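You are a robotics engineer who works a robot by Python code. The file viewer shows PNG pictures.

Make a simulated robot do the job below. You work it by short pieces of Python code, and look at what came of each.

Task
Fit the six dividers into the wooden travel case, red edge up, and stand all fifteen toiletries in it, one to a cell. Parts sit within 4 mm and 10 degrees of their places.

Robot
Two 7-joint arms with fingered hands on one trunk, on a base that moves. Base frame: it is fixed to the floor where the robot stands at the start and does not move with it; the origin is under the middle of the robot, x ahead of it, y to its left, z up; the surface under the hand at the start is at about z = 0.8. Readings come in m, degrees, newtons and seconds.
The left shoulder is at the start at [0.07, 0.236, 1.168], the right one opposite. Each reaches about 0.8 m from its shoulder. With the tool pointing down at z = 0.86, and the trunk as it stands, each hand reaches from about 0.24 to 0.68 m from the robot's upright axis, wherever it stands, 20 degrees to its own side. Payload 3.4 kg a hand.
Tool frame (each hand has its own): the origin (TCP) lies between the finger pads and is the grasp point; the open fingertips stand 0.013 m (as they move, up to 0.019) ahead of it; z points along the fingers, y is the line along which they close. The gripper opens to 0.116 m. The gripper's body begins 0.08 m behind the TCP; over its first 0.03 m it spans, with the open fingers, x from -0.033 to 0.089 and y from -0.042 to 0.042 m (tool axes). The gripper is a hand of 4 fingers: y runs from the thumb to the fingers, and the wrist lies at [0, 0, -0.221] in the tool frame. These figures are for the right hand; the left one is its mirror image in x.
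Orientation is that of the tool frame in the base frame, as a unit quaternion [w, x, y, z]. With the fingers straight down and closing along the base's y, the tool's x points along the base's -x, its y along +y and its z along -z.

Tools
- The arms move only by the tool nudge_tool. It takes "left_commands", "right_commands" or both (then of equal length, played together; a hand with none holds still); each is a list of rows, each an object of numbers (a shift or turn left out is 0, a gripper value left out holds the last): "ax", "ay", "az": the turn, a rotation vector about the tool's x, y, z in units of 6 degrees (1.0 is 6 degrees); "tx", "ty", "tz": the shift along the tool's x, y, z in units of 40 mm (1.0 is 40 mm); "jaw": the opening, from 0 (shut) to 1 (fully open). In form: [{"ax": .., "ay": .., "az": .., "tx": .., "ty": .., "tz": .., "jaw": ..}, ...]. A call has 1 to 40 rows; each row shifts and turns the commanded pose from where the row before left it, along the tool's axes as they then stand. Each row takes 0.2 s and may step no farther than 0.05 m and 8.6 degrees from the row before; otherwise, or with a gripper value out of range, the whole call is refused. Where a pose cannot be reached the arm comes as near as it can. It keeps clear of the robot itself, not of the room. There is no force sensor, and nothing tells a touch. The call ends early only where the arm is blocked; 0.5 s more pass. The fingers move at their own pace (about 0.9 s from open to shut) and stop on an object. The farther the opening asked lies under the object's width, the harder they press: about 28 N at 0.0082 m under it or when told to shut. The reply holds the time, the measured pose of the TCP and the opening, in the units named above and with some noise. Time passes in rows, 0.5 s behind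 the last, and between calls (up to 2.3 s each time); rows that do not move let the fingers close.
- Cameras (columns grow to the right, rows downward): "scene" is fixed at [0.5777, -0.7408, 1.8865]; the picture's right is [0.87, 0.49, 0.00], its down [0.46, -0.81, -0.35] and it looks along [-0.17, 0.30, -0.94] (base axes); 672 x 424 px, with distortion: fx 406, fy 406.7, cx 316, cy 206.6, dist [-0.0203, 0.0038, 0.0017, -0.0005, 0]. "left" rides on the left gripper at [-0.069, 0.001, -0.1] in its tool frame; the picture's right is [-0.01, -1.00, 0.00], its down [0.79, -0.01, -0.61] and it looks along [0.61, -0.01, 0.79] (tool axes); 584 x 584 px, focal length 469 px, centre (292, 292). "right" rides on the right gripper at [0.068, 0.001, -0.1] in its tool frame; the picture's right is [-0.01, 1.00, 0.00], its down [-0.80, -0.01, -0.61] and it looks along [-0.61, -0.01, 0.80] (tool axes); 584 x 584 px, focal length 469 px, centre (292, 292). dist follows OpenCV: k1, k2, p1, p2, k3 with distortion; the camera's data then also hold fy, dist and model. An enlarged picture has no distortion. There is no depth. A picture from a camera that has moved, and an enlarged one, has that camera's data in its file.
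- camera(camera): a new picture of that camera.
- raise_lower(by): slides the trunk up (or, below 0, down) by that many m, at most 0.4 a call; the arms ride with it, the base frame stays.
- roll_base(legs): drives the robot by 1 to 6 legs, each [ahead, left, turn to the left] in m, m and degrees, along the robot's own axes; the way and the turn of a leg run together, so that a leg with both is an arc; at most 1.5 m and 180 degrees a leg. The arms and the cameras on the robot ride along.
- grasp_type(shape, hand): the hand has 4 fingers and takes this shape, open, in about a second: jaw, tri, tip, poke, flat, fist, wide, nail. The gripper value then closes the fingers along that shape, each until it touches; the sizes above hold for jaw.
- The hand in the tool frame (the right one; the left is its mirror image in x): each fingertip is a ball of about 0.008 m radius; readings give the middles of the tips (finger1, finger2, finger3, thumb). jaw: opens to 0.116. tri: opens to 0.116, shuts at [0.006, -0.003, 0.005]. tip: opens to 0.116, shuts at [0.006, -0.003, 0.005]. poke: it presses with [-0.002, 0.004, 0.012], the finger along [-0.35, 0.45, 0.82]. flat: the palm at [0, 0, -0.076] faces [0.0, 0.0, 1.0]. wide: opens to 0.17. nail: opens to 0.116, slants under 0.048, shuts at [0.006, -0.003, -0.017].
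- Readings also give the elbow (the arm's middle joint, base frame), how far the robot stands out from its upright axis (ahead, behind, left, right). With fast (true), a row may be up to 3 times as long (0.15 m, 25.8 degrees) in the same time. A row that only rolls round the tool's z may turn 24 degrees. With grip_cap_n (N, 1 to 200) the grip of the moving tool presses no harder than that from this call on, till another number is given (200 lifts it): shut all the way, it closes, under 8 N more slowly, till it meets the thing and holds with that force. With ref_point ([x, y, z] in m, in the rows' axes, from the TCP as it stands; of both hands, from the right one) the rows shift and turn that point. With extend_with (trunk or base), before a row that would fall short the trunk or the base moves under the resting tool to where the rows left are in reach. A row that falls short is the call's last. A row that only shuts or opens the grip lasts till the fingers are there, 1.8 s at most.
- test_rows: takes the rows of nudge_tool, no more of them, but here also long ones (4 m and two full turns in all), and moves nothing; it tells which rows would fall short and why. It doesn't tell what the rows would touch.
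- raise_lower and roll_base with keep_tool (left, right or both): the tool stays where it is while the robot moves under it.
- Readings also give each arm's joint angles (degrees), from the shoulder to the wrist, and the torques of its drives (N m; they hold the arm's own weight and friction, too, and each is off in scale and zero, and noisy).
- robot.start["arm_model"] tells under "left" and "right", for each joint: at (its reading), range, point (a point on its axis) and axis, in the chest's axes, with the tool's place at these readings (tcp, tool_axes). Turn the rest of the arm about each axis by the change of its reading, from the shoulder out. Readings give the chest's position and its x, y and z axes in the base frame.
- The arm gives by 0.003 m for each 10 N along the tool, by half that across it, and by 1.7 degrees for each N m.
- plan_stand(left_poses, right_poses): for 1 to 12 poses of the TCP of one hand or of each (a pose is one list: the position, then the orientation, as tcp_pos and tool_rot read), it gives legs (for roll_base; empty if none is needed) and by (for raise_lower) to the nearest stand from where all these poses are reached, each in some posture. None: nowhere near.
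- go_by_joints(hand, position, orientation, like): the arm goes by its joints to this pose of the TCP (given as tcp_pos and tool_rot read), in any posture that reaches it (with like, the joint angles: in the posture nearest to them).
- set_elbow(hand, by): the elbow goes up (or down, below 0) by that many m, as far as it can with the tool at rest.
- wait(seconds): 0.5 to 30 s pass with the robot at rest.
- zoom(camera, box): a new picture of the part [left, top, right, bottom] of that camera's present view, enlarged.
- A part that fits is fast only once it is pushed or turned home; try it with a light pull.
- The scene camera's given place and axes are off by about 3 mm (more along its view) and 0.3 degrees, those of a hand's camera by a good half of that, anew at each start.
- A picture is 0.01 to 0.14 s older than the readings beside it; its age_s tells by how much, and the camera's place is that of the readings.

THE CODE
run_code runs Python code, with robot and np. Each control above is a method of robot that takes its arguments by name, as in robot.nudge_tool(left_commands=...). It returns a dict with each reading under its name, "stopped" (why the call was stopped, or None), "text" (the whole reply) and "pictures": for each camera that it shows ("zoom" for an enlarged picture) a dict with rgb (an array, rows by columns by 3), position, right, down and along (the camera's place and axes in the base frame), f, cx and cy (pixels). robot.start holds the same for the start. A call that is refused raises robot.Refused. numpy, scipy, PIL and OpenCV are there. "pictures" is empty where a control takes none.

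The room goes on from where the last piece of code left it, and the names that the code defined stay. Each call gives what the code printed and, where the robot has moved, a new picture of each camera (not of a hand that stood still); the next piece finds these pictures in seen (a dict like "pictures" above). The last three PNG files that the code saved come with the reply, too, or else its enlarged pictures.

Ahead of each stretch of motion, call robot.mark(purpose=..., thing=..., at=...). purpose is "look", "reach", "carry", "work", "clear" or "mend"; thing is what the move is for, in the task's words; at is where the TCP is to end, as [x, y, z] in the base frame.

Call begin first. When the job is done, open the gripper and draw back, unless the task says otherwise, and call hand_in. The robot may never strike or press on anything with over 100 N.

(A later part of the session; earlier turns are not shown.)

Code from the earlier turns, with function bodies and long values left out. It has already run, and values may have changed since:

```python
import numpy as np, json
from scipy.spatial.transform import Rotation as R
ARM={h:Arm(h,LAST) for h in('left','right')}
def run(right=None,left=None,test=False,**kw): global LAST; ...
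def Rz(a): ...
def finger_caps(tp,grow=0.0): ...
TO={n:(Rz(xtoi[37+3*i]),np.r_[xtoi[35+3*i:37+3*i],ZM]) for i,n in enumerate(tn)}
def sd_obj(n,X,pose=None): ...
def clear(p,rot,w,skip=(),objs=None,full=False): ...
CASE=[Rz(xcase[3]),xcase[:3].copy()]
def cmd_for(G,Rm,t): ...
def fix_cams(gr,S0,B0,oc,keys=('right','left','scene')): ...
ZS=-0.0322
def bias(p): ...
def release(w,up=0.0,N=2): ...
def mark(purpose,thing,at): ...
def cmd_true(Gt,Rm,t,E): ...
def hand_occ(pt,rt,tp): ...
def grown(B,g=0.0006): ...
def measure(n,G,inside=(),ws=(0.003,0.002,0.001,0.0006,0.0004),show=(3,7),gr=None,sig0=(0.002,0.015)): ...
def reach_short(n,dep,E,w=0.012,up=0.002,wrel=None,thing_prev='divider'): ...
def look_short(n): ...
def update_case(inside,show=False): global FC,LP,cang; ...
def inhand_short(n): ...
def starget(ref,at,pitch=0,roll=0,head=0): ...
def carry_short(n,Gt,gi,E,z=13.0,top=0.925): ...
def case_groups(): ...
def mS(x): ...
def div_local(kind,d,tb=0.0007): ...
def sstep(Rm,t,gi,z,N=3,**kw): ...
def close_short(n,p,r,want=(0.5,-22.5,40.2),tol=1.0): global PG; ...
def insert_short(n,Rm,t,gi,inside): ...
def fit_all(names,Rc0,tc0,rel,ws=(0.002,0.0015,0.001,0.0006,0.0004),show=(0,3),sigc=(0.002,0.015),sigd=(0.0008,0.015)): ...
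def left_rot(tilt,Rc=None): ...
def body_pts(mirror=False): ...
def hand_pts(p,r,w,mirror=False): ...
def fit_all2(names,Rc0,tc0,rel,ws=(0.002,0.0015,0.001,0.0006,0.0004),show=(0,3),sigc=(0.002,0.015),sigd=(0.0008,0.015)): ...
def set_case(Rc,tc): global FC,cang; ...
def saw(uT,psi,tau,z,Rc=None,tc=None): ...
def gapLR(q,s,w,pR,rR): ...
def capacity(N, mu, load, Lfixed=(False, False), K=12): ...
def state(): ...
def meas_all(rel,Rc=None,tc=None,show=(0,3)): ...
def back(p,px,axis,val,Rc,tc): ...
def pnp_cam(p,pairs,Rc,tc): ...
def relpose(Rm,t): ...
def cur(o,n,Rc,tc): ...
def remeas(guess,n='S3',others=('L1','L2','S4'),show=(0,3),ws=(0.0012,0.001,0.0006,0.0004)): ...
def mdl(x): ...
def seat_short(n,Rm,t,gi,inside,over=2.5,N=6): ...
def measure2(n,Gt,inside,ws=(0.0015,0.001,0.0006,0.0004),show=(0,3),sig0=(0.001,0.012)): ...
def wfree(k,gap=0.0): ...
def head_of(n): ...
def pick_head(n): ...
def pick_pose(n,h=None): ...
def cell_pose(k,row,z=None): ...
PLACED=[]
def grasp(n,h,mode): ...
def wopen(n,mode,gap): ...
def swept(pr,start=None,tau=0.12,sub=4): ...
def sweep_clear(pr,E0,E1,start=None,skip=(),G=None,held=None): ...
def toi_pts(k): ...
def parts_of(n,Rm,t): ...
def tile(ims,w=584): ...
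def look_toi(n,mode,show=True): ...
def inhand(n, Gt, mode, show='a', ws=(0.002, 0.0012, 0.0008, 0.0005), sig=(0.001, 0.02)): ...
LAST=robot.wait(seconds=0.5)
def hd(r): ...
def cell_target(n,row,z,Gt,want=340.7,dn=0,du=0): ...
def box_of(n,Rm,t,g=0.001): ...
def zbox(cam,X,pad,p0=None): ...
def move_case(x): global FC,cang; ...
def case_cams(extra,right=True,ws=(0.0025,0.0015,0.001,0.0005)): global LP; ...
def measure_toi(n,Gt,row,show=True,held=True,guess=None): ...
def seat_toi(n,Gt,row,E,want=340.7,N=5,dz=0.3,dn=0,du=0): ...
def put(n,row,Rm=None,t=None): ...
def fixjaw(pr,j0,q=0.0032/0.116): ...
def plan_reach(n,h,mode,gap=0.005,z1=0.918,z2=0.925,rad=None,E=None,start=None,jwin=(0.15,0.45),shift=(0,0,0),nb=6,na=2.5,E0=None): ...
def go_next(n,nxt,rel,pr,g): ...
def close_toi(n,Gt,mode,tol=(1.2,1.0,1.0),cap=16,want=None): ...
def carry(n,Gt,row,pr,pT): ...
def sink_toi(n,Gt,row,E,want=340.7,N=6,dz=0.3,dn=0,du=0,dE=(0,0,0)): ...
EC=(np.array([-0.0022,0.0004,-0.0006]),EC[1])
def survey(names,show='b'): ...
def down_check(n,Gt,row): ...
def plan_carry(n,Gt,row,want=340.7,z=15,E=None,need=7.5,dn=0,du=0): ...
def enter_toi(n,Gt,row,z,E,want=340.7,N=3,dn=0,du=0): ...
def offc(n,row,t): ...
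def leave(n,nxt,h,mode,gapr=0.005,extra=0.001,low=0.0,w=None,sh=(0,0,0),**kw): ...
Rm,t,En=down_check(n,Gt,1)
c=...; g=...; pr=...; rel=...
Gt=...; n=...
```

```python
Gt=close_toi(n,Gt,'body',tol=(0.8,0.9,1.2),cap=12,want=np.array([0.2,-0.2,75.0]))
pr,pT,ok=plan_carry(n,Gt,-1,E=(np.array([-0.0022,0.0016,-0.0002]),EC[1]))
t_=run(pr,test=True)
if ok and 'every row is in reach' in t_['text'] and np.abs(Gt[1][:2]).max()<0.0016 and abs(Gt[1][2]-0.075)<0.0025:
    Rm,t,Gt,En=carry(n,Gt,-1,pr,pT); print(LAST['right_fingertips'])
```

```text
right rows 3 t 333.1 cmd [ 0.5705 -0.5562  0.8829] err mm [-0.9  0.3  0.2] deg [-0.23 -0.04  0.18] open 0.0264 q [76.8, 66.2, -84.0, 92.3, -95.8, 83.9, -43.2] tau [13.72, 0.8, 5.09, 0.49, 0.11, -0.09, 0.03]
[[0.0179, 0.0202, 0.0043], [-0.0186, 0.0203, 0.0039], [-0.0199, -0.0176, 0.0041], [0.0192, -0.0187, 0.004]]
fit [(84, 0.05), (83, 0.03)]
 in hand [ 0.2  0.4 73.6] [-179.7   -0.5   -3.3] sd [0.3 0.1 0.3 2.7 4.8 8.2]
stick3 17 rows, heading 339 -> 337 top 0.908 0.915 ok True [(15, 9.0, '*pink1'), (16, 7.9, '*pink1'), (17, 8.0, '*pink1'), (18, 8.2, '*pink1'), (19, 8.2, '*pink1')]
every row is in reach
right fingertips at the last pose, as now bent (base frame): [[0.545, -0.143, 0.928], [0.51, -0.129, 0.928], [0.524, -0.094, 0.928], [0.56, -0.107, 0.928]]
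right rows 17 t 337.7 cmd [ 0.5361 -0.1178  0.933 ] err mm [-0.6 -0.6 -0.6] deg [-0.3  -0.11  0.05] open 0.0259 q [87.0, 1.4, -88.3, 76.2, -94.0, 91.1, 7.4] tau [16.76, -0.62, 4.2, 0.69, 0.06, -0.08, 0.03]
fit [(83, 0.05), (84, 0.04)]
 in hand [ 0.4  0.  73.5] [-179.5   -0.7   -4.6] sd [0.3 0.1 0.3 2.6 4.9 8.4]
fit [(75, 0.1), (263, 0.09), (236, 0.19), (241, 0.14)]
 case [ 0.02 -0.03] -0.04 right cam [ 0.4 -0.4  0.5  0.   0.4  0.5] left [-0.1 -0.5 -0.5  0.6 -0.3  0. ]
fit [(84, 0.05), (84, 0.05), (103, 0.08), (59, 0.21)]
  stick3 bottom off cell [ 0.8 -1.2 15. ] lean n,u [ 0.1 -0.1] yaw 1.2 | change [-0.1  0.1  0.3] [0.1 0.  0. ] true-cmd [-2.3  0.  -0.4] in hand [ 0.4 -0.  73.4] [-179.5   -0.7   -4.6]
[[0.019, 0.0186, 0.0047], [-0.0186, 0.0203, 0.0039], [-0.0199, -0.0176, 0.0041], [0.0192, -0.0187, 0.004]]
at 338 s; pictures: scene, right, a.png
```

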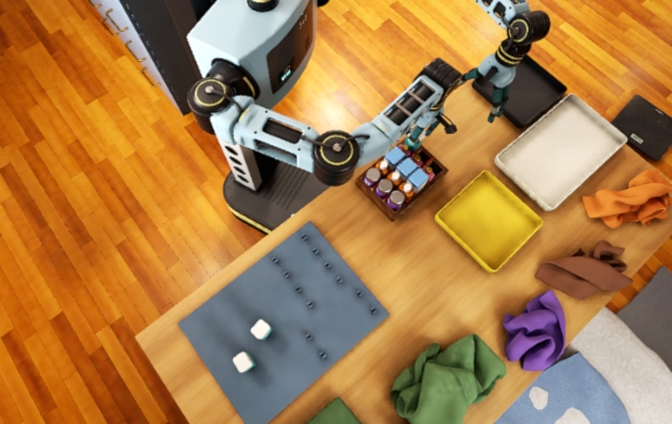

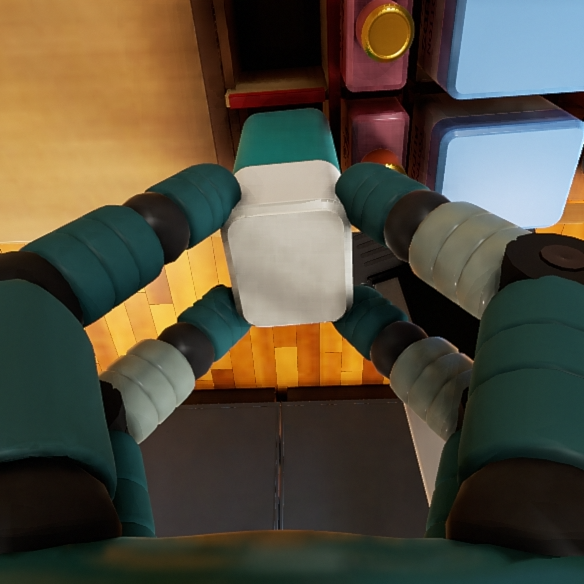

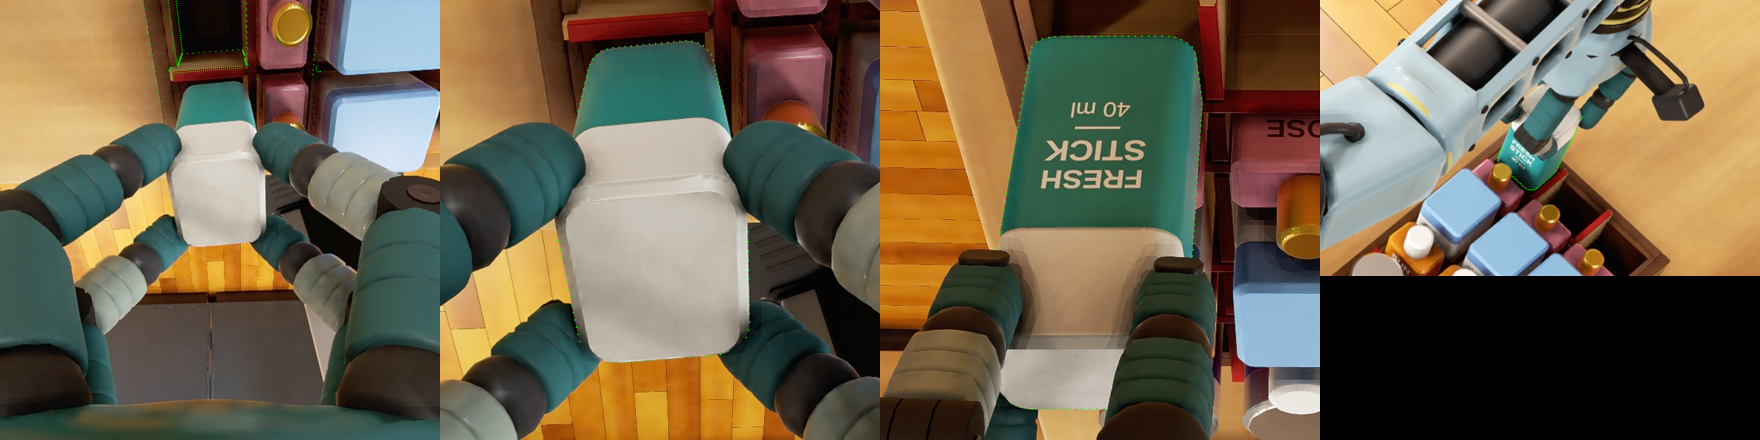

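```python
F=sink_toi(n,Gt,-1,(np.array([-0.0023,-0.0002,-0.0003]),En[1]),dz=0.0,N=7)
Rm,t,En=down_check(n,Gt,-1); put(n,-1,Rm,t)
rel,pr,g,c=leave(n,'stick2',pick_head('stick2'),'body',w=0.039,gap=0.006,E=(-0.0008,-0.0006,0.0018),z1=0.928,rad=[(0.018,0.05),(0.05,0.018)],na=3.2)
t_=run(rel+pr,test=True)
```

```text
right rows 7 t 339.7 cmd [ 0.5357 -0.116   0.8857] err mm [-2.   1.3 -1. ] deg [-0.24 -0.06  0.23] open 0.0257 q [82.8, 0.4, -91.8, 74.1, -97.1, 86.6, 7.8] tau [17.06, -1.14, 4.27, 0.92, 0.14, -0.09, -0.02]
 force [ 0.4 -0.2 -0.5]
fit [(83, 0.08), (248, 0.09), (241, 0.2), (239, 0.14)]
 case [-0.01  0.01] -0.01 right cam [ 0.3  0.5  0.5 -0.2  0.7  0.5] left [-0.1 -0.1 -0.2  0.  -0.1  0. ]
  stick3 bottom off cell [  0.1   0.9 -32.2] lean [ 0.2 -0. ] true-cmd [-1.7  0.6 -0.3]
release opening 39.0 {'pink1': 0.5, 'stick3': 3.7, 'pink2': 7.1, 'buds1': 10.1} if 2.5 wider {'pink1': -0.1, 'stick3': 5.3, 'pink2': 7.2, 'buds1': 9.0}
stick2 22 rows; jaw 42.6 clearance [(0, 0.5, 'pink1'), (1, 0.5, 'pink1'), (2, 2.3, 'pink1'), (3, 10.8, 'stick3'), (20, 9.1, 'stick2'), (21, 6.0, 'stick2'), (22, 5.8, 'stick2'), (23, 6.1, 'stick2'), (24, 6.1, 'stick2')]
every row is in reach
right fingertips at the last pose, as now bent (base frame): [[0.442, -0.866, 0.881], [0.408, -0.85, 0.881], [0.424, -0.816, 0.881], [0.459, -0.831, 0.881]]
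at 340 s; pictures: scene, right, a.png
```

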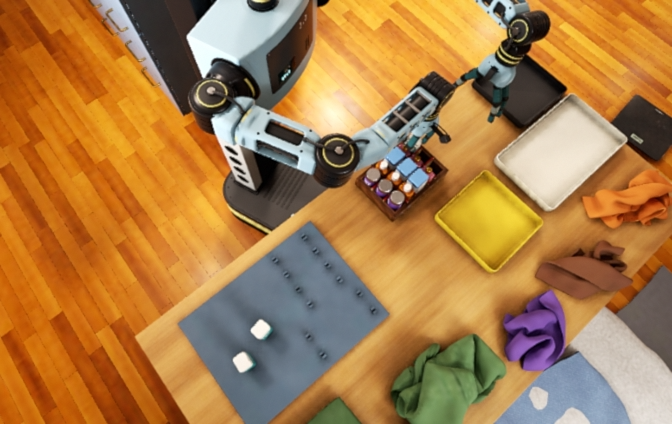

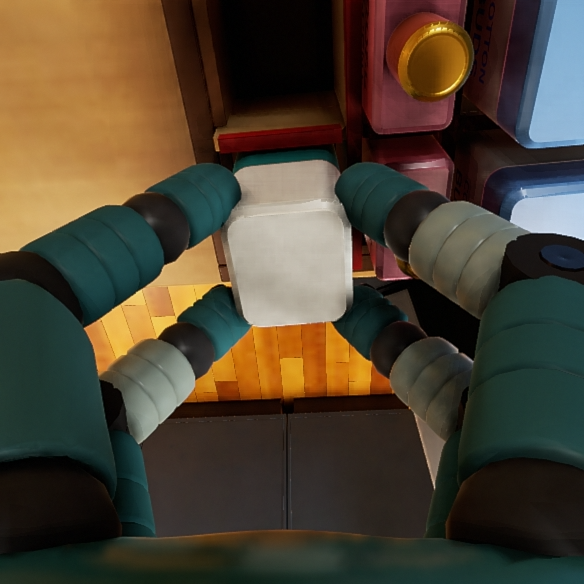

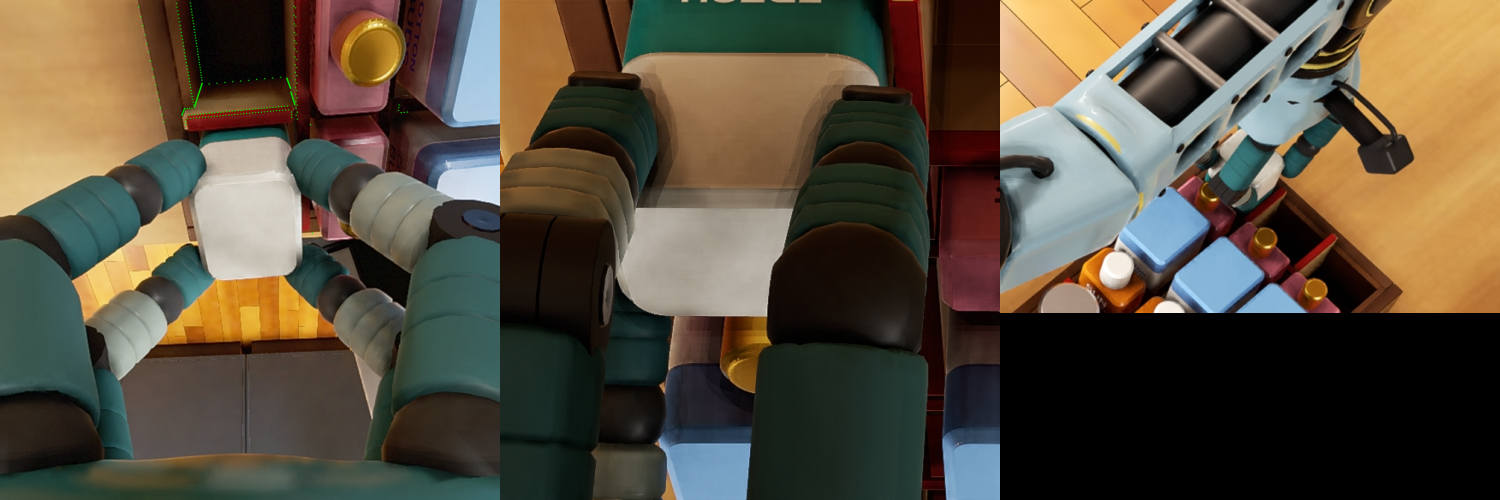

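```python
def best_release(ws):
    A=ARM['right']; best=[]
    for w in ws:
        for a_ in(-1.2,0,1.2):
            for b_ in(-0.7,0,0.7):
                p_=A.p+En[0]+CASE[0]@np.array([a_,b_,0.6])/1000
                c_=min(clear(p_,A.r,w-0.0012,objs=PLACED)[0],clear(p_,A.r,w+0.001,objs=PLACED)[0])*1000
                best.append((round(c_-0.15*np.hypot(a_,b_),2),w,(a_,b_,0.6)))
    best.sort(reverse=True); print(best[:3]); return best[0][1:]
w_,sh_=best_release((0.0345,0.036,0.0375))
rel,pr,g,c=leave(n,'stick2',pick_head('stick2'),'body',w=w_,sh=sh_,gap=0.0065,E=(-0.0008,-0.0004,0.0012),z1=0.928,rad=[(0.018,0.05),(0.05,0.018)],na=3.2)
if c.min()>1.0:
    go_next('stick3','stick2',rel,pr,g); n='stick2'
    survey(['stick3','pink1']); p,r,Gt=look_toi(n,'body')
```

```text
[(np.float64(1.57), 0.0375, (1.2, 0.7, 0.6)), (np.float64(1.53), 0.036, (1.2, 0, 0.6)), (np.float64(1.42), 0.036, (1.2, -0.7, 0.6))]
release opening 37.5 {'stick3': 1.9, 'pink1': 2.2, 'pink2': 6.7, 'buds1': 11.6} if 2.5 wider {'pink1': 1.5, 'stick3': 3.4, 'pink2': 6.8, 'buds1': 10.5}
stick2 22 rows; jaw 43.7 clearance [(0, 1.7, 'stick3'), (1, 1.6, 'stick3'), (2, 1.7, 'stick3'), (3, 11.3, 'stick3'), (20, 9.5, 'stick2'), (21, 6.5, 'stick2'), (22, 6.2, 'stick2'), (23, 6.5, 'stick2'), (24, 6.6, 'stick2')]
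right rows 1 t 340.6 cmd [ 0.5371 -0.1157  0.8863] err mm [-1.8  0.  -1.7] deg [-0.24 -0.06  0.23] open 0.0353 q [82.9, 0.4, -91.8, 74.0, -97.0, 86.6, 7.7] tau [17.23, -0.99, 4.24, 0.87, 0.1, -0.07, 0.03]
right rows 22 t 346.2 cmd [ 0.4341 -0.8404  0.8837] err mm [-2.4 -1.   2.9] deg [-0.21  0.07  0.28] open 0.0443 q [71.9, 92.7, -83.6, 70.9, -85.4, 79.1, -87.1] tau [6.54, 2.68, 4.15, -0.3, 0.13, -0.08, 0.07]
fit [(281, 0.09), (259, 0.18), (255, 0.15)]
 case [0.03 0.02] 0.02 right cam [-0.  0.  0.  0.  0.  0.] left [ 0.3  0.7  0.9 -0.9  0.2  0. ]
fit [(72, 0.07), (69, 0.09)]
  placed stick3 off [  0.6   0.5 -32.4] yaw 2.7 sd [0.1 0.1 0.1]
fit [(43, 0.1), (68, 0.08)]
  placed pink1 off [ -0.1  -1.  -31.8] yaw -0.0 sd [0.1 0.1 0.2]
fit [(103, 0.04), (103, 0.05)]
cam [0.1 1.6 0.2 0.2 0.5 0.3] obj [ 0.37 -0.3 ] -0.07 true-cmd [-2.   0.3  3.5] in hand [ 1.8  0.1 77.6] [-179.8   -0.     0.2] {'stick2': 6.3, 'stick1': 15.9}
at 346 s; pictures: scene, right, b.png, a.png
```

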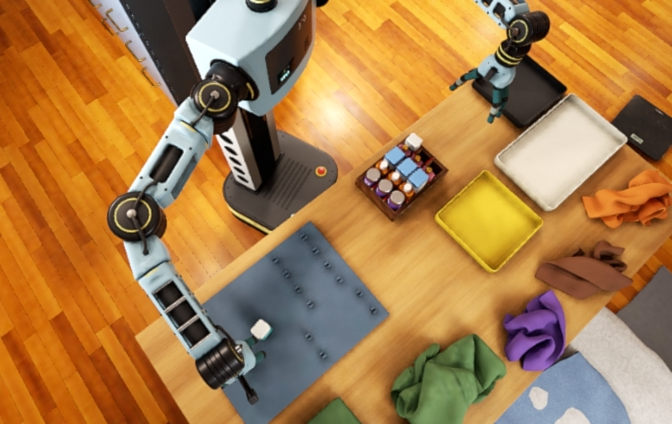

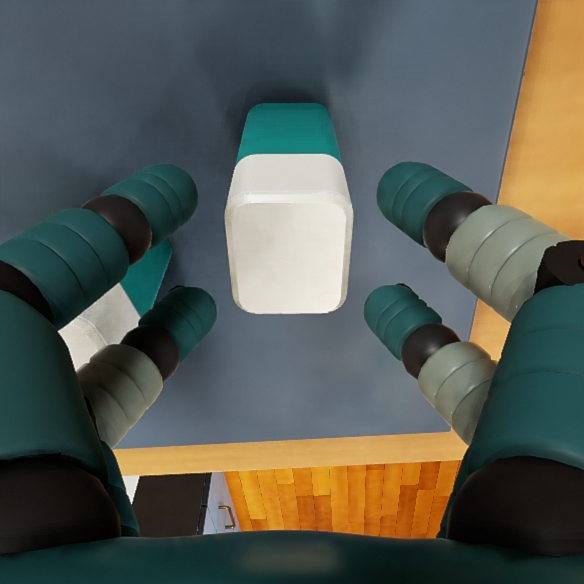

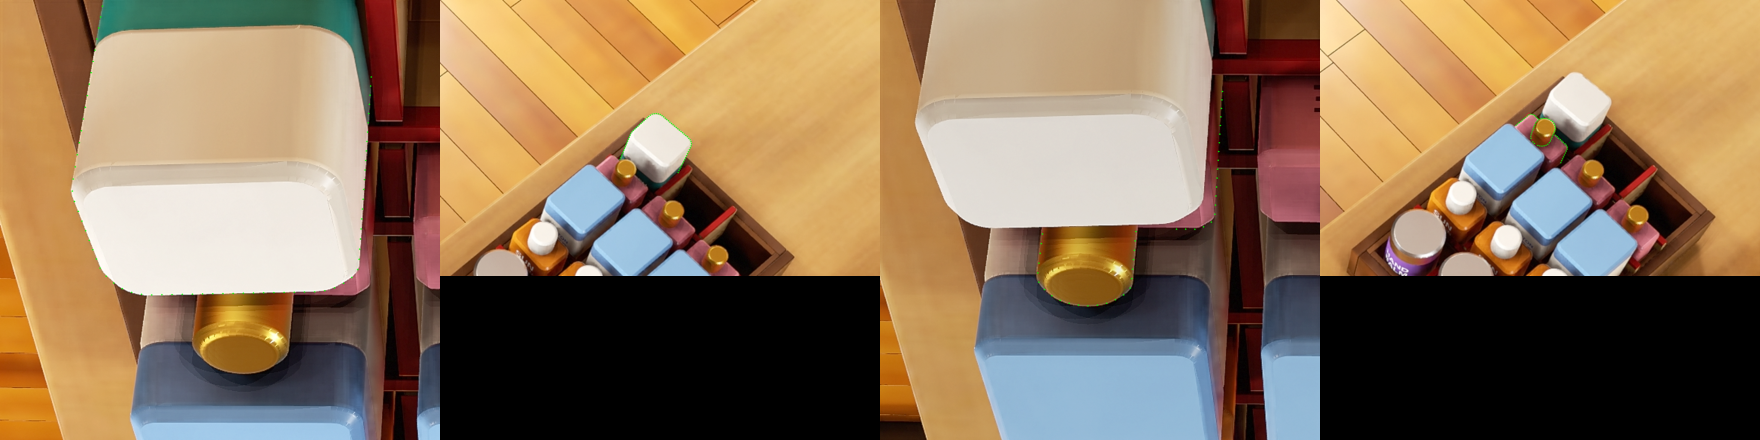

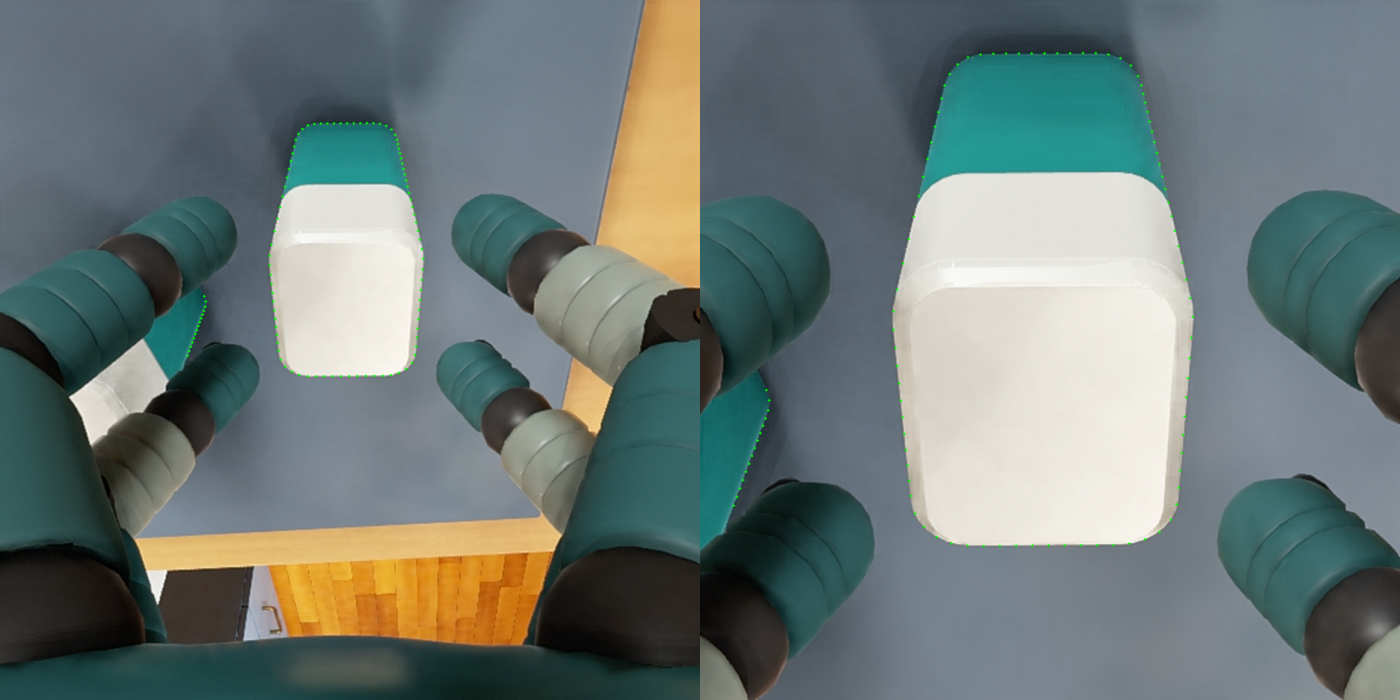

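```python
Gt=close_toi(n,Gt,'body',tol=(0.8,0.9,1.2),cap=11,want=np.array([0.1,0,75.2]))
pr,pT,ok=plan_carry(n,Gt,0,E=(np.array([-0.0020,0.0008,-0.0002]),EC[1]))
t_=run(pr,test=True)
if ok and 'every row is in reach' in t_['text'] and np.abs(Gt[1][:2]).max()<0.0016 and abs(Gt[1][2]-0.075)<0.0018:
    Rm,t,Gt,En=carry(n,Gt,0,pr,pT); print(LAST['right_fingertips'])
```

```text
right rows 3 t 347.8 cmd [ 0.4357 -0.8411  0.8812] err mm [-2.5 -0.4  1.8] deg [-0.19  0.19  0.28] open 0.0235 q [71.6, 92.3, -83.8, 70.2, -85.3, 78.7, -87.3] tau [6.29, 2.77, 4.21, -0.25, 0.15, -0.13, 0.06]
[[0.0193, 0.0212, 0.0035], [-0.0195, 0.02, 0.0044], [-0.019, -0.0194, 0.0038], [0.019, -0.0189, 0.0042]]
fit [(87, 0.04), (87, 0.03)]
 in hand [ 0.1  0.6 74.3] [-179.6   -0.4    5.1] sd [0.3 0.1 0.3 2.3 4.7 8. ]
stick2 23 rows, heading 335 -> 346 top 0.908 0.915 ok True [(21, 5.9, '*stick3'), (22, 5.9, '*stick3'), (23, 5.9, '*stick3'), (24, 5.9, '*stick3'), (25, 5.9, '*stick3')]
every row is in reach
right fingertips at the last pose, as now bent (base frame): [[0.59, -0.157, 0.929], [0.554, -0.146, 0.929], [0.563, -0.108, 0.928], [0.6, -0.119, 0.929]]
right rows 23 t 353.7 cmd [ 0.5787 -0.1317  0.9337] err mm [-0.5 -0.8 -0.6] deg [-0.3  -0.04 -0.17] open 0.0228 q [84.4, -0.5, -83.5, 65.0, -98.6, 93.8, -10.5] tau [17.86, -0.57, 4.03, 0.92, 0.17, -0.09, 0.01]
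fit [(84, 0.06), (84, 0.04)]
 in hand [ 0.1  0.7 73.8] [-180.    -1.1    7.3] sd [0.3 0.1 0.3 2.4 5.  8.4]
fit [(84, 0.12), (179, 0.08), (170, 0.16), (232, 0.16)]
 case [-0.02 -0.05] -0.02 right cam [-0.1  0.4  0.4 -0.4 -0.2  0.6] left [-0.2 -0.7 -0.7  0.9 -0.2  0.2]
fit [(83, 0.08), (84, 0.04), (101, 0.1), (47, 0.1)]
  stick2 bottom off cell [ 2.  -0.6 16.1] lean n,u [0.3 0.2] yaw -2.7 | change [-0.5  0.2 -0. ] [ 0.1 -0.3 -0.2] true-cmd [-0.4 -0.4  0.5] in hand [ 0.1  0.7 73.9] [-179.9   -0.8    7.5]
[[0.0193, 0.0212, 0.0035], [-0.0185, 0.0193, 0.0039], [-0.019, -0.0194, 0.0038], [0.0189, -0.0173, 0.0039]]
at 354 s; pictures: scene, right, a.png
```

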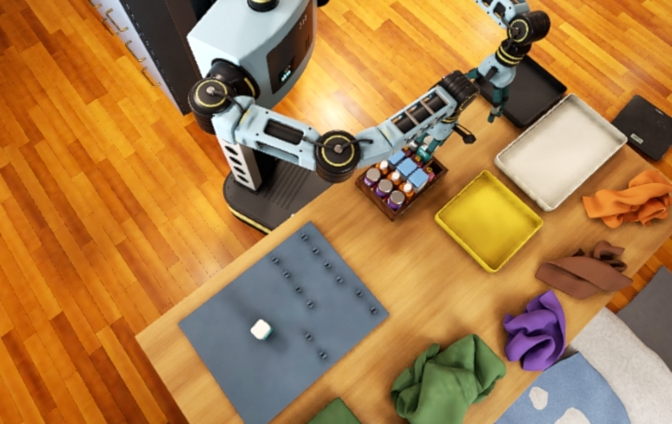

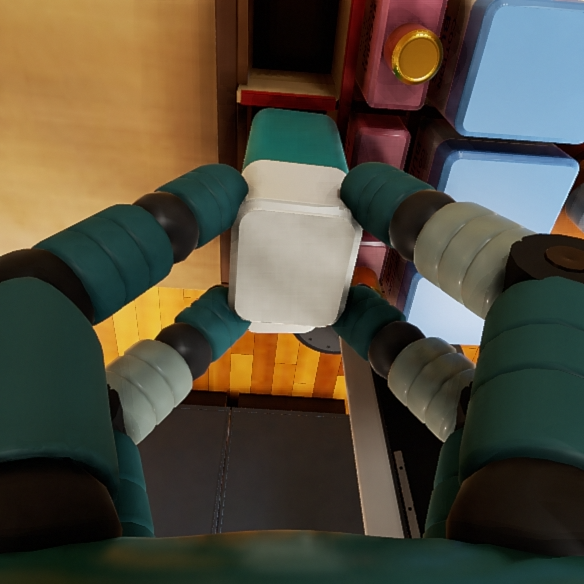

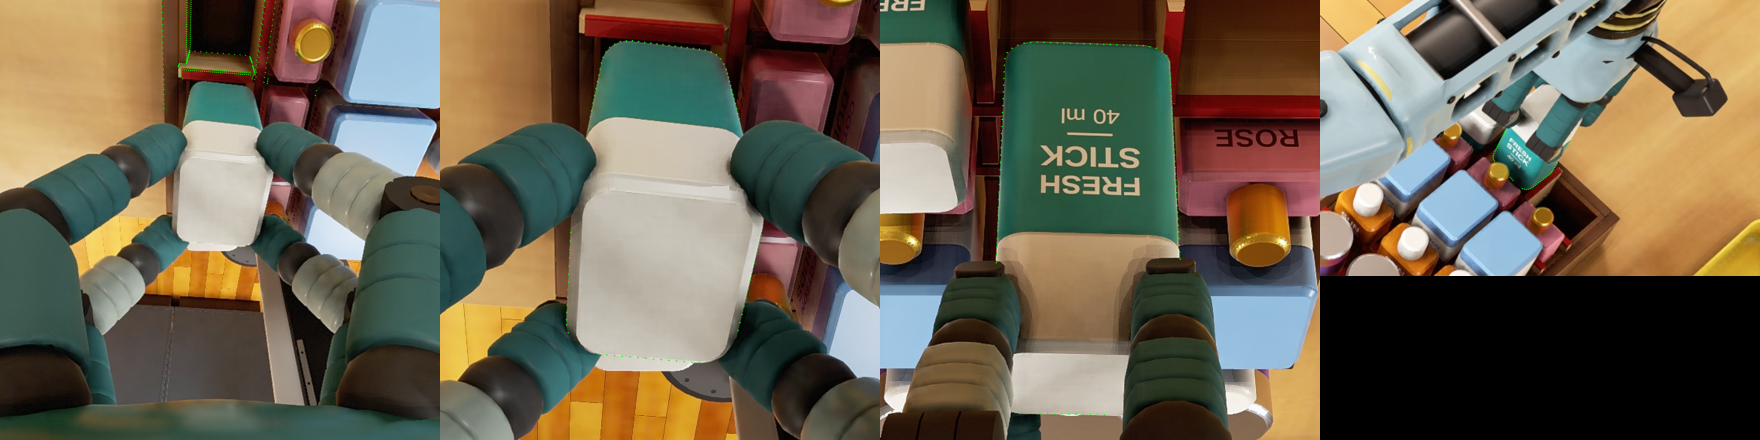

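```python
def tipclear(p,r,tips,objs):
    X=[];Rr=[]
    for a,b,rr in finger_caps(np.array(tips)):
        for t_ in np.linspace(0,1,max(1,int(np.linalg.norm(b-a)/0.002)+1)): X.append(a+(b-a)*t_);Rr.append(rr)
    X=r.apply(np.array(X))+p; return {m:round(float((sd_obj(m,X)-np.array(Rr)).min())*1000,1) for m in objs}
for yaw_ in (0,-2,-3):
  for dn_,du_ in ((0,0),(-0.7,0),(0,0.7),(0.7,0)):
    Rc,tc=cell_target(n,0,ZS*1000,Gt,dn=dn_,du=du_); p_,r_=cmd_for(Gt,Rz(np.radians(yaw_))@Rc,tc)
    print(yaw_,dn_,du_,round(hd(r_),1),tipclear(p_,r_,LAST['right_fingertips'],['stick3','pink2','pink1','pink3','buds2']),clear(p_,r_,0.035,objs=['stick3','pink2'],full=True))
```

```text
0 0 0 348.1 {'stick3': -2.4, 'pink2': 3.2, 'pink1': 7.7, 'pink3': 8.6, 'buds2': 13.9} {'pink2': 1.1, 'stick3': 1.5}
0 -0.7 0 348.1 {'stick3': -2.9, 'pink2': 3.8, 'pink1': 7.3, 'pink3': 8.9, 'buds2': 14.0} {'stick3': 1.1, 'pink2': 1.8}
0 0 0.7 348.1 {'stick3': -1.9, 'pink2': 3.5, 'pink1': 7.9, 'pink3': 8.9, 'buds2': 14.5} {'pink2': 1.3, 'stick3': 2.1}
0 0.7 0 348.1 {'stick3': -1.8, 'pink2': 2.6, 'pink1': 8.1, 'pink3': 8.3, 'buds2': 13.8} {'pink2': 0.5, 'stick3': 1.9}
-2 0 0 346.1 {'stick3': -1.4, 'pink2': 4.0, 'pink1': 7.5, 'pink3': 8.5, 'buds2': 14.5} {'pink2': 2.2, 'stick3': 2.6}
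-2 -0.7 0 346.1 {'stick3': -1.9, 'pink2': 4.0, 'pink1': 7.1, 'pink3': 8.9, 'buds2': 14.6} {'stick3': 2.2, 'pink2': 2.5}
-2 0 0.7 346.1 {'stick3': -1.0, 'pink2': 4.1, 'pink1': 7.7, 'pink3': 8.8, 'buds2': 15.1} {'pink2': 2.4, 'stick3': 3.2}
-2 0.7 0 346.1 {'stick3': -0.8, 'pink2': 3.6, 'pink1': 7.9, 'pink3': 8.2, 'buds2': 14.5} {'pink2': 1.6, 'stick3': 3.0}
-3 0 0 345.1 {'stick3': -0.9, 'pink2': 4.1, 'pink1': 7.4, 'pink3': 8.5, 'buds2': 14.9} {'pink2': 2.4, 'stick3': 3.2}
-3 -0.7 0 345.1 {'stick3': -1.5, 'pink2': 4.2, 'pink1': 7.0, 'pink3': 8.9, 'buds2': 15.0} {'pink2': 2.5, 'stick3': 2.8}
-3 0 0.7 345.1 {'stick3': -0.5, 'pink2': 4.3, 'pink1': 7.7, 'pink3': 8.8, 'buds2': 15.5} {'pink2': 2.4, 'stick3': 3.7}
-3 0.7 0 345.1 {'stick3': -0.3, 'pink2': 4.0, 'pink1': 7.8, 'pink3': 8.2, 'buds2': 14.8} {'pink2': 2.1, 'stick3': 3.6}
at 354 s; pictures: none, as the robot has not moved
```

```python
e_=Gt[0].as_euler('xyz',degrees=True); G2=(R.from_euler('xyz',e_-[0,0,2.0],degrees=True),Gt[1])
F=enter_toi(n,G2,0,3.0,(np.array([-0.0008,-0.0002,0.0003]),En[1]),dn=0.4,du=0.2)
Rm,t,En=down_check(n,Gt,0); o=offc(n,0,t)
if o[2]<6.0 and np.abs(o[:2]).max()<1.6 and abs(F[2])<5:
    F=seat_toi(n,G2,0,(En[0]*[1,1,0]+[-0.0003,0,0.0002],En[1]),dz=0.0,dn=0.6,du=0.3,N=6)
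    Rm,t,En=down_check(n,Gt,0); print(LAST['right_fingertips'])
```

```text
right rows 3 t 354.7 cmd [ 0.5773 -0.1307  0.9207] err mm [-1.6  0.  -1.1] deg [-0.31  0.01 -0.03] open 0.0228 q [83.1, 0.0, -84.4, 66.1, -99.5, 92.2, -10.7] tau [17.58, -1.16, 4.02, 1.43, 0.01, -0.19, 0.06]
 force [-0.3 -0.6  0.4]
fit [(82, 0.1), (148, 0.09), (172, 0.16), (229, 0.15)]
 case [0.   0.01] -0.0 right cam [ 0.3  1.1  0.4 -0.7  0.1  0.3] left [-0.  -0.1 -0.2  0.  -0.   0.1]
  stick2 bottom off cell [ 0.1 -0.4  2.8] lean [0.1 0.1] true-cmd [-1.1 -0.6  0.1]
right rows 6 t 356.3 cmd [ 0.5781 -0.1303  0.8856] err mm [-1.7 -1.   0.4] deg [-0.39  0.14  0.19] open 0.0228 q [80.1, -0.4, -86.7, 64.6, -101.3, 88.8, -11.4] tau [17.64, -2.04, 3.95, 1.21, -0.04, -0.17, 0.1]
 force [-0.1 -0.1  0.1]
fit [(87, 0.08), (146, 0.08), (170, 0.16), (230, 0.15)]
 case [0. 0.] -0.0 right cam [ 1.7  0.9 -0.6 -0.1  1.3  0.6] left [-0.  -0.  -0.1 -0.1  0.   0.1]
  stick2 bottom off cell [  0.3  -0.3 -32.6] lean [0.1 0.2] true-cmd [-1.6 -0.9 -0.2]
[[0.0193, 0.0212, 0.0035], [-0.0185, 0.0193, 0.0039], [-0.019, -0.0194, 0.0038], [0.0189, -0.0173, 0.0039]]
at 356 s; pictures: scene, right, a.png
```

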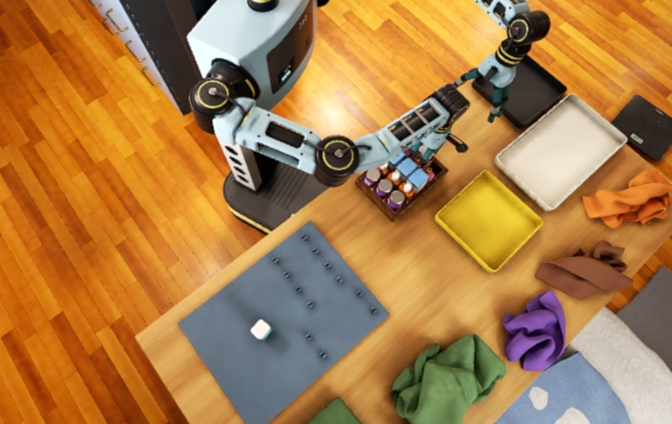

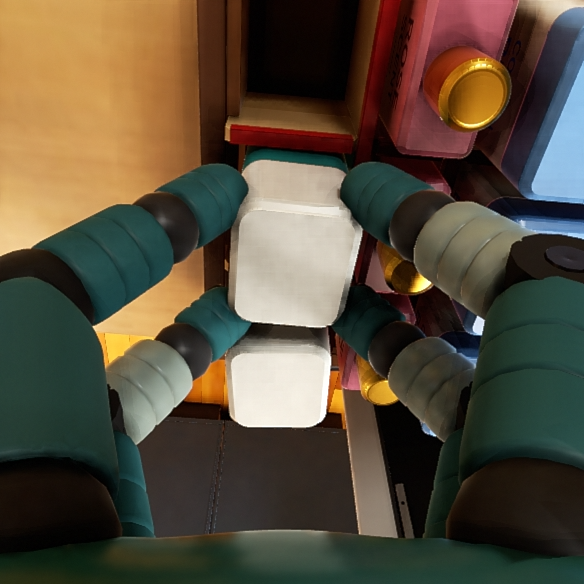

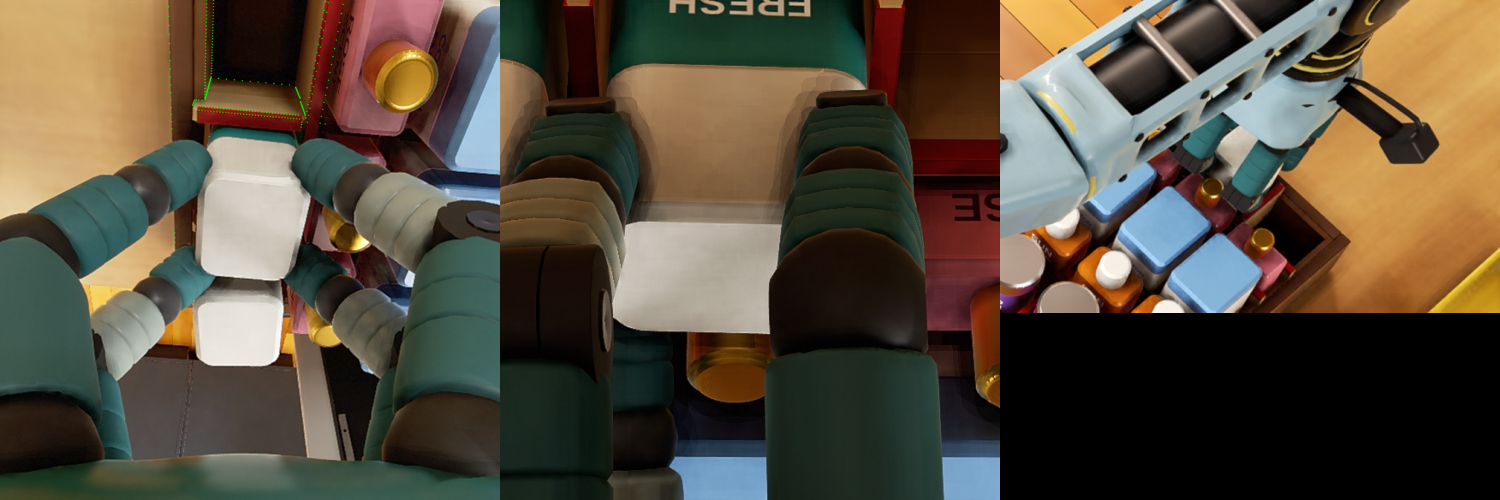

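```python
put(n,0,Rm,t); TO[n]=(Rz(np.radians(-2.5))@TO[n][0],TO[n][1])
w_,sh_=best_release((0.0345,0.036,0.0375))
rel,pr,g,c=leave(n,'stick1',pick_head('stick1'),'body',w=w_,sh=sh_,gap=0.0065,E=(-0.0012,0.0014,0.0022),z1=0.928,rad=[(0.018,0.05),(0.05,0.018)],na=3.2)
t_=run(rel+pr,test=True)
if c.min()>0.8 and 'every row is in reach' in t_['text']:
    go_next('stick2','stick1',rel,pr,g); n='stick1'
    survey(['stick2','stick3']); p,r,Gt=look_toi(n,'body')
```

```text
[(np.float64(1.2), 0.0375, (0, 0, 0.6)), (np.float64(1.17), 0.0375, (0, -0.7, 0.6)), (np.float64(1.02), 0.036, (0, -0.7, 0.6))]
release opening 37.5 {'stick2': 1.3, 'pink2': 1.5, 'stick3': 3.4, 'pink3': 5.3} if 2.5 wider {'pink2': 1.2, 'stick2': 2.9, 'stick3': 4.8, 'pink3': 4.9}
stick1 20 rows; jaw 43.7 clearance [(0, 1.1, 'stick2'), (1, 1.0, 'stick2'), (2, 1.3, 'stick2'), (18, 10.2, 'stick1'), (19, 6.6, 'stick1'), (20, 6.5, 'stick1'), (21, 6.6, 'stick1'), (22, 6.6, 'stick1')]
every row is in reach
right fingertips at the last pose, as now bent (base frame): [[0.407, -0.774, 0.88], [0.416, -0.738, 0.88], [0.453, -0.745, 0.88], [0.444, -0.782, 0.881]]
right rows 1 t 357.3 cmd [ 0.5781 -0.1303  0.8862] err mm [-0.9 -1.7 -1. ] deg [-0.28  0.13  0.19] open 0.0393 q [80.1, -0.2, -86.7, 64.9, -101.3, 88.8, -11.3] tau [18.18, -1.11, 3.73, 1.59, 0.1, -0.03, 0.03]
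right rows 20 t 362.5 cmd [ 0.4318 -0.7596  0.8827] err mm [-1.6 -1.1  1.9] deg [-0.28 -0.1  -0.06] open 0.0443 q [67.5, 99.3, -80.5, 93.4, -87.3, 76.9, 5.4] tau [4.32, 2.27, 4.61, -0.19, 0.04, -0.08, 0.08]
fit [(180, 0.08), (195, 0.16), (247, 0.15)]
 case [0.03 0.02] 0.01 right cam [ 0.  0. -0. -0. -0.  0.] left [ 0.3  0.8  0.9 -1.   0.3 -0.2]
fit [(76, 0.03), (67, 0.14)]
  placed stick2 off [  0.   -0.2 -32.3] yaw -4.4 sd [0.1 0.1 0.1]
fit [(76, 0.03), (66, 0.13)]
  placed stick3 off [ -0.7  -0.  -32.4] yaw 3.7 sd [0.1 0.1 0.1]
fit [(89, 0.07), (89, 0.05)]
cam [ 0.5  0.5 -0.4  1.   0.4  0.1] obj [ 0.17 -0.07] -0.07 true-cmd [-1.7  0.5  2.8] in hand [-1.3 -0.2 75.9] [-179.8    0.3  179.9] {'stick1': 6.4}
at 362 s; pictures: scene, right, b.png, a.png
```

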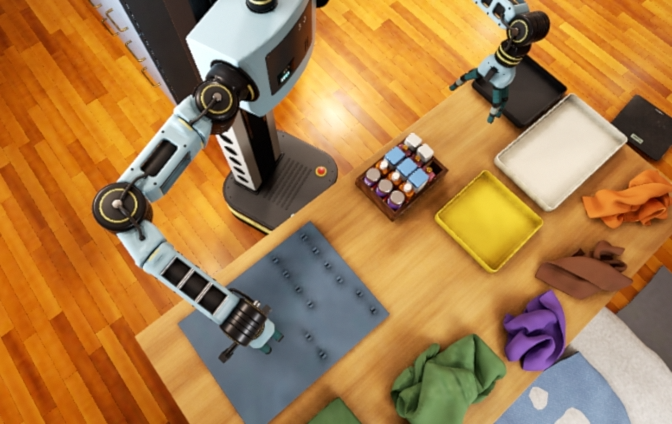

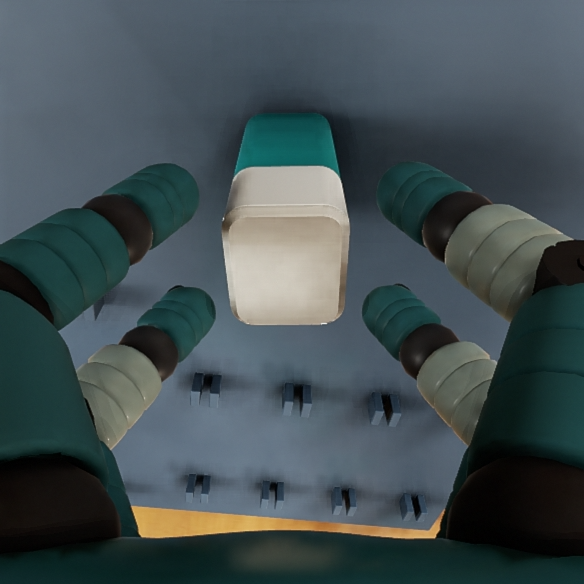

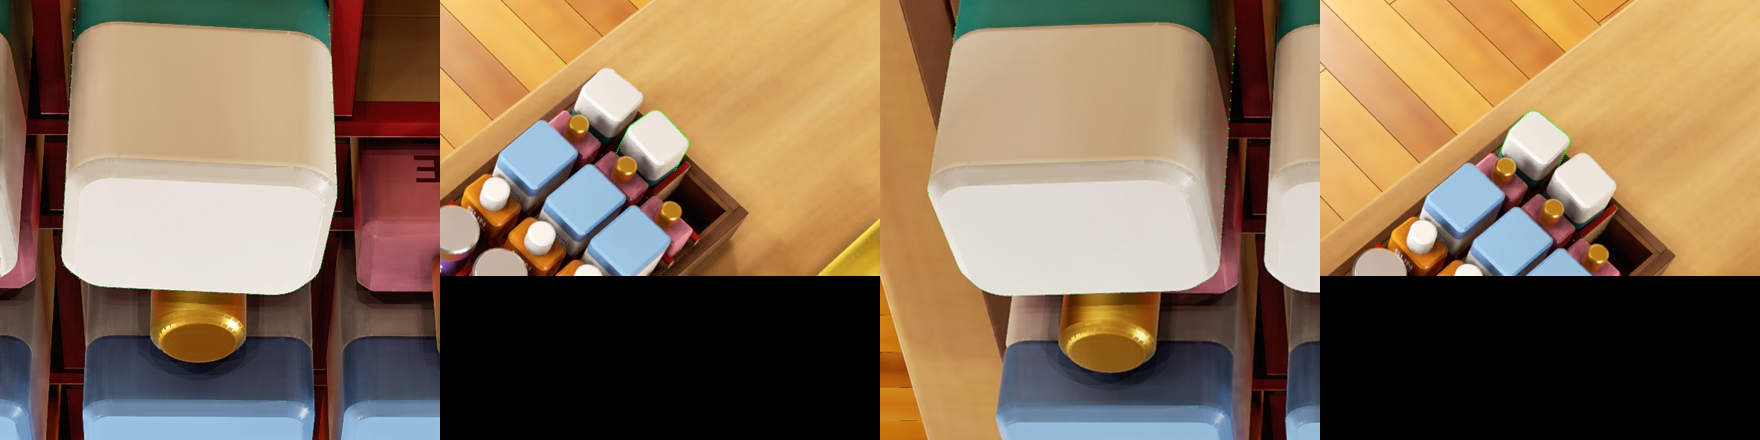

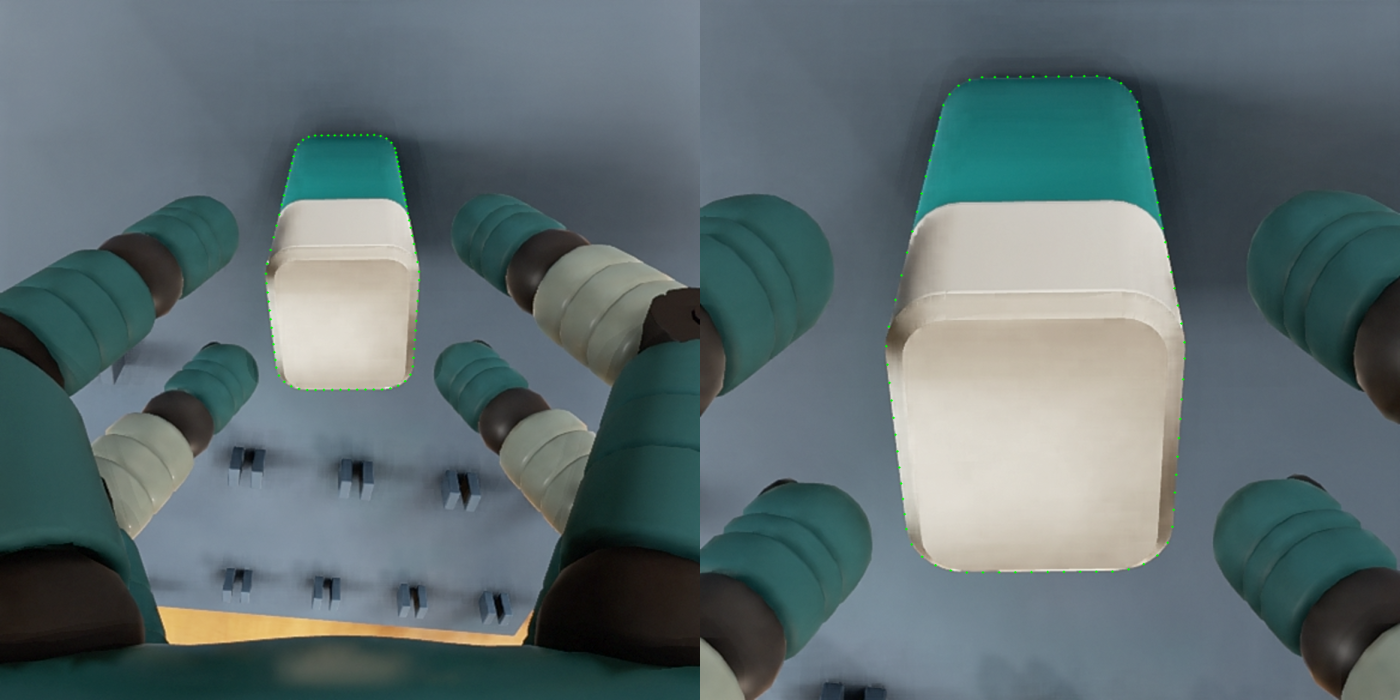

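```python
Gt=close_toi(n,Gt,'body',tol=(1.5,0.9,1.2),cap=7,want=np.array([0.0,0,75.2]))
pr,pT,ok=plan_carry(n,Gt,1,E=(np.array([-0.0015,0.0003,0.0]),EC[1]))
t_=run(pr,test=True)
```

```text
right rows 2 t 364.0 cmd [ 0.4318 -0.7596  0.8827] err mm [-1.5 -0.9  1.8] deg [-0.19 -0.02  0.03] open 0.0263 q [67.5, 99.3, -80.5, 93.4, -87.3, 76.9, 5.4] tau [4.78, 2.69, 4.71, -0.49, 0.06, -0.09, 0.02]
[[0.0188, 0.02, 0.0035], [-0.019, 0.0214, 0.0047], [-0.0194, -0.0216, 0.0034], [0.0186, -0.019, 0.0032]]
fit [(83, 0.06), (83, 0.03)]
 in hand [-0.9  0.1 75.2] [-180.     0.4 -179.9] sd [0.3 0.1 0.3 2.5 4.8 8.5]
stick1 22 rows, heading 259 -> 341 top 0.908 0.908 ok True [(20, 6.3, '*stick2'), (21, 6.2, '*stick2'), (22, 6.2, '*stick2'), (23, 6.2, '*stick2'), (24, 6.2, '*stick2')]
every row is in reach
right fingertips at the last pose, as now bent (base frame): [[0.631, -0.172, 0.93], [0.595, -0.161, 0.929], [0.609, -0.121, 0.929], [0.644, -0.136, 0.93]]
at 364 s; pictures: scene, right, a.png
```

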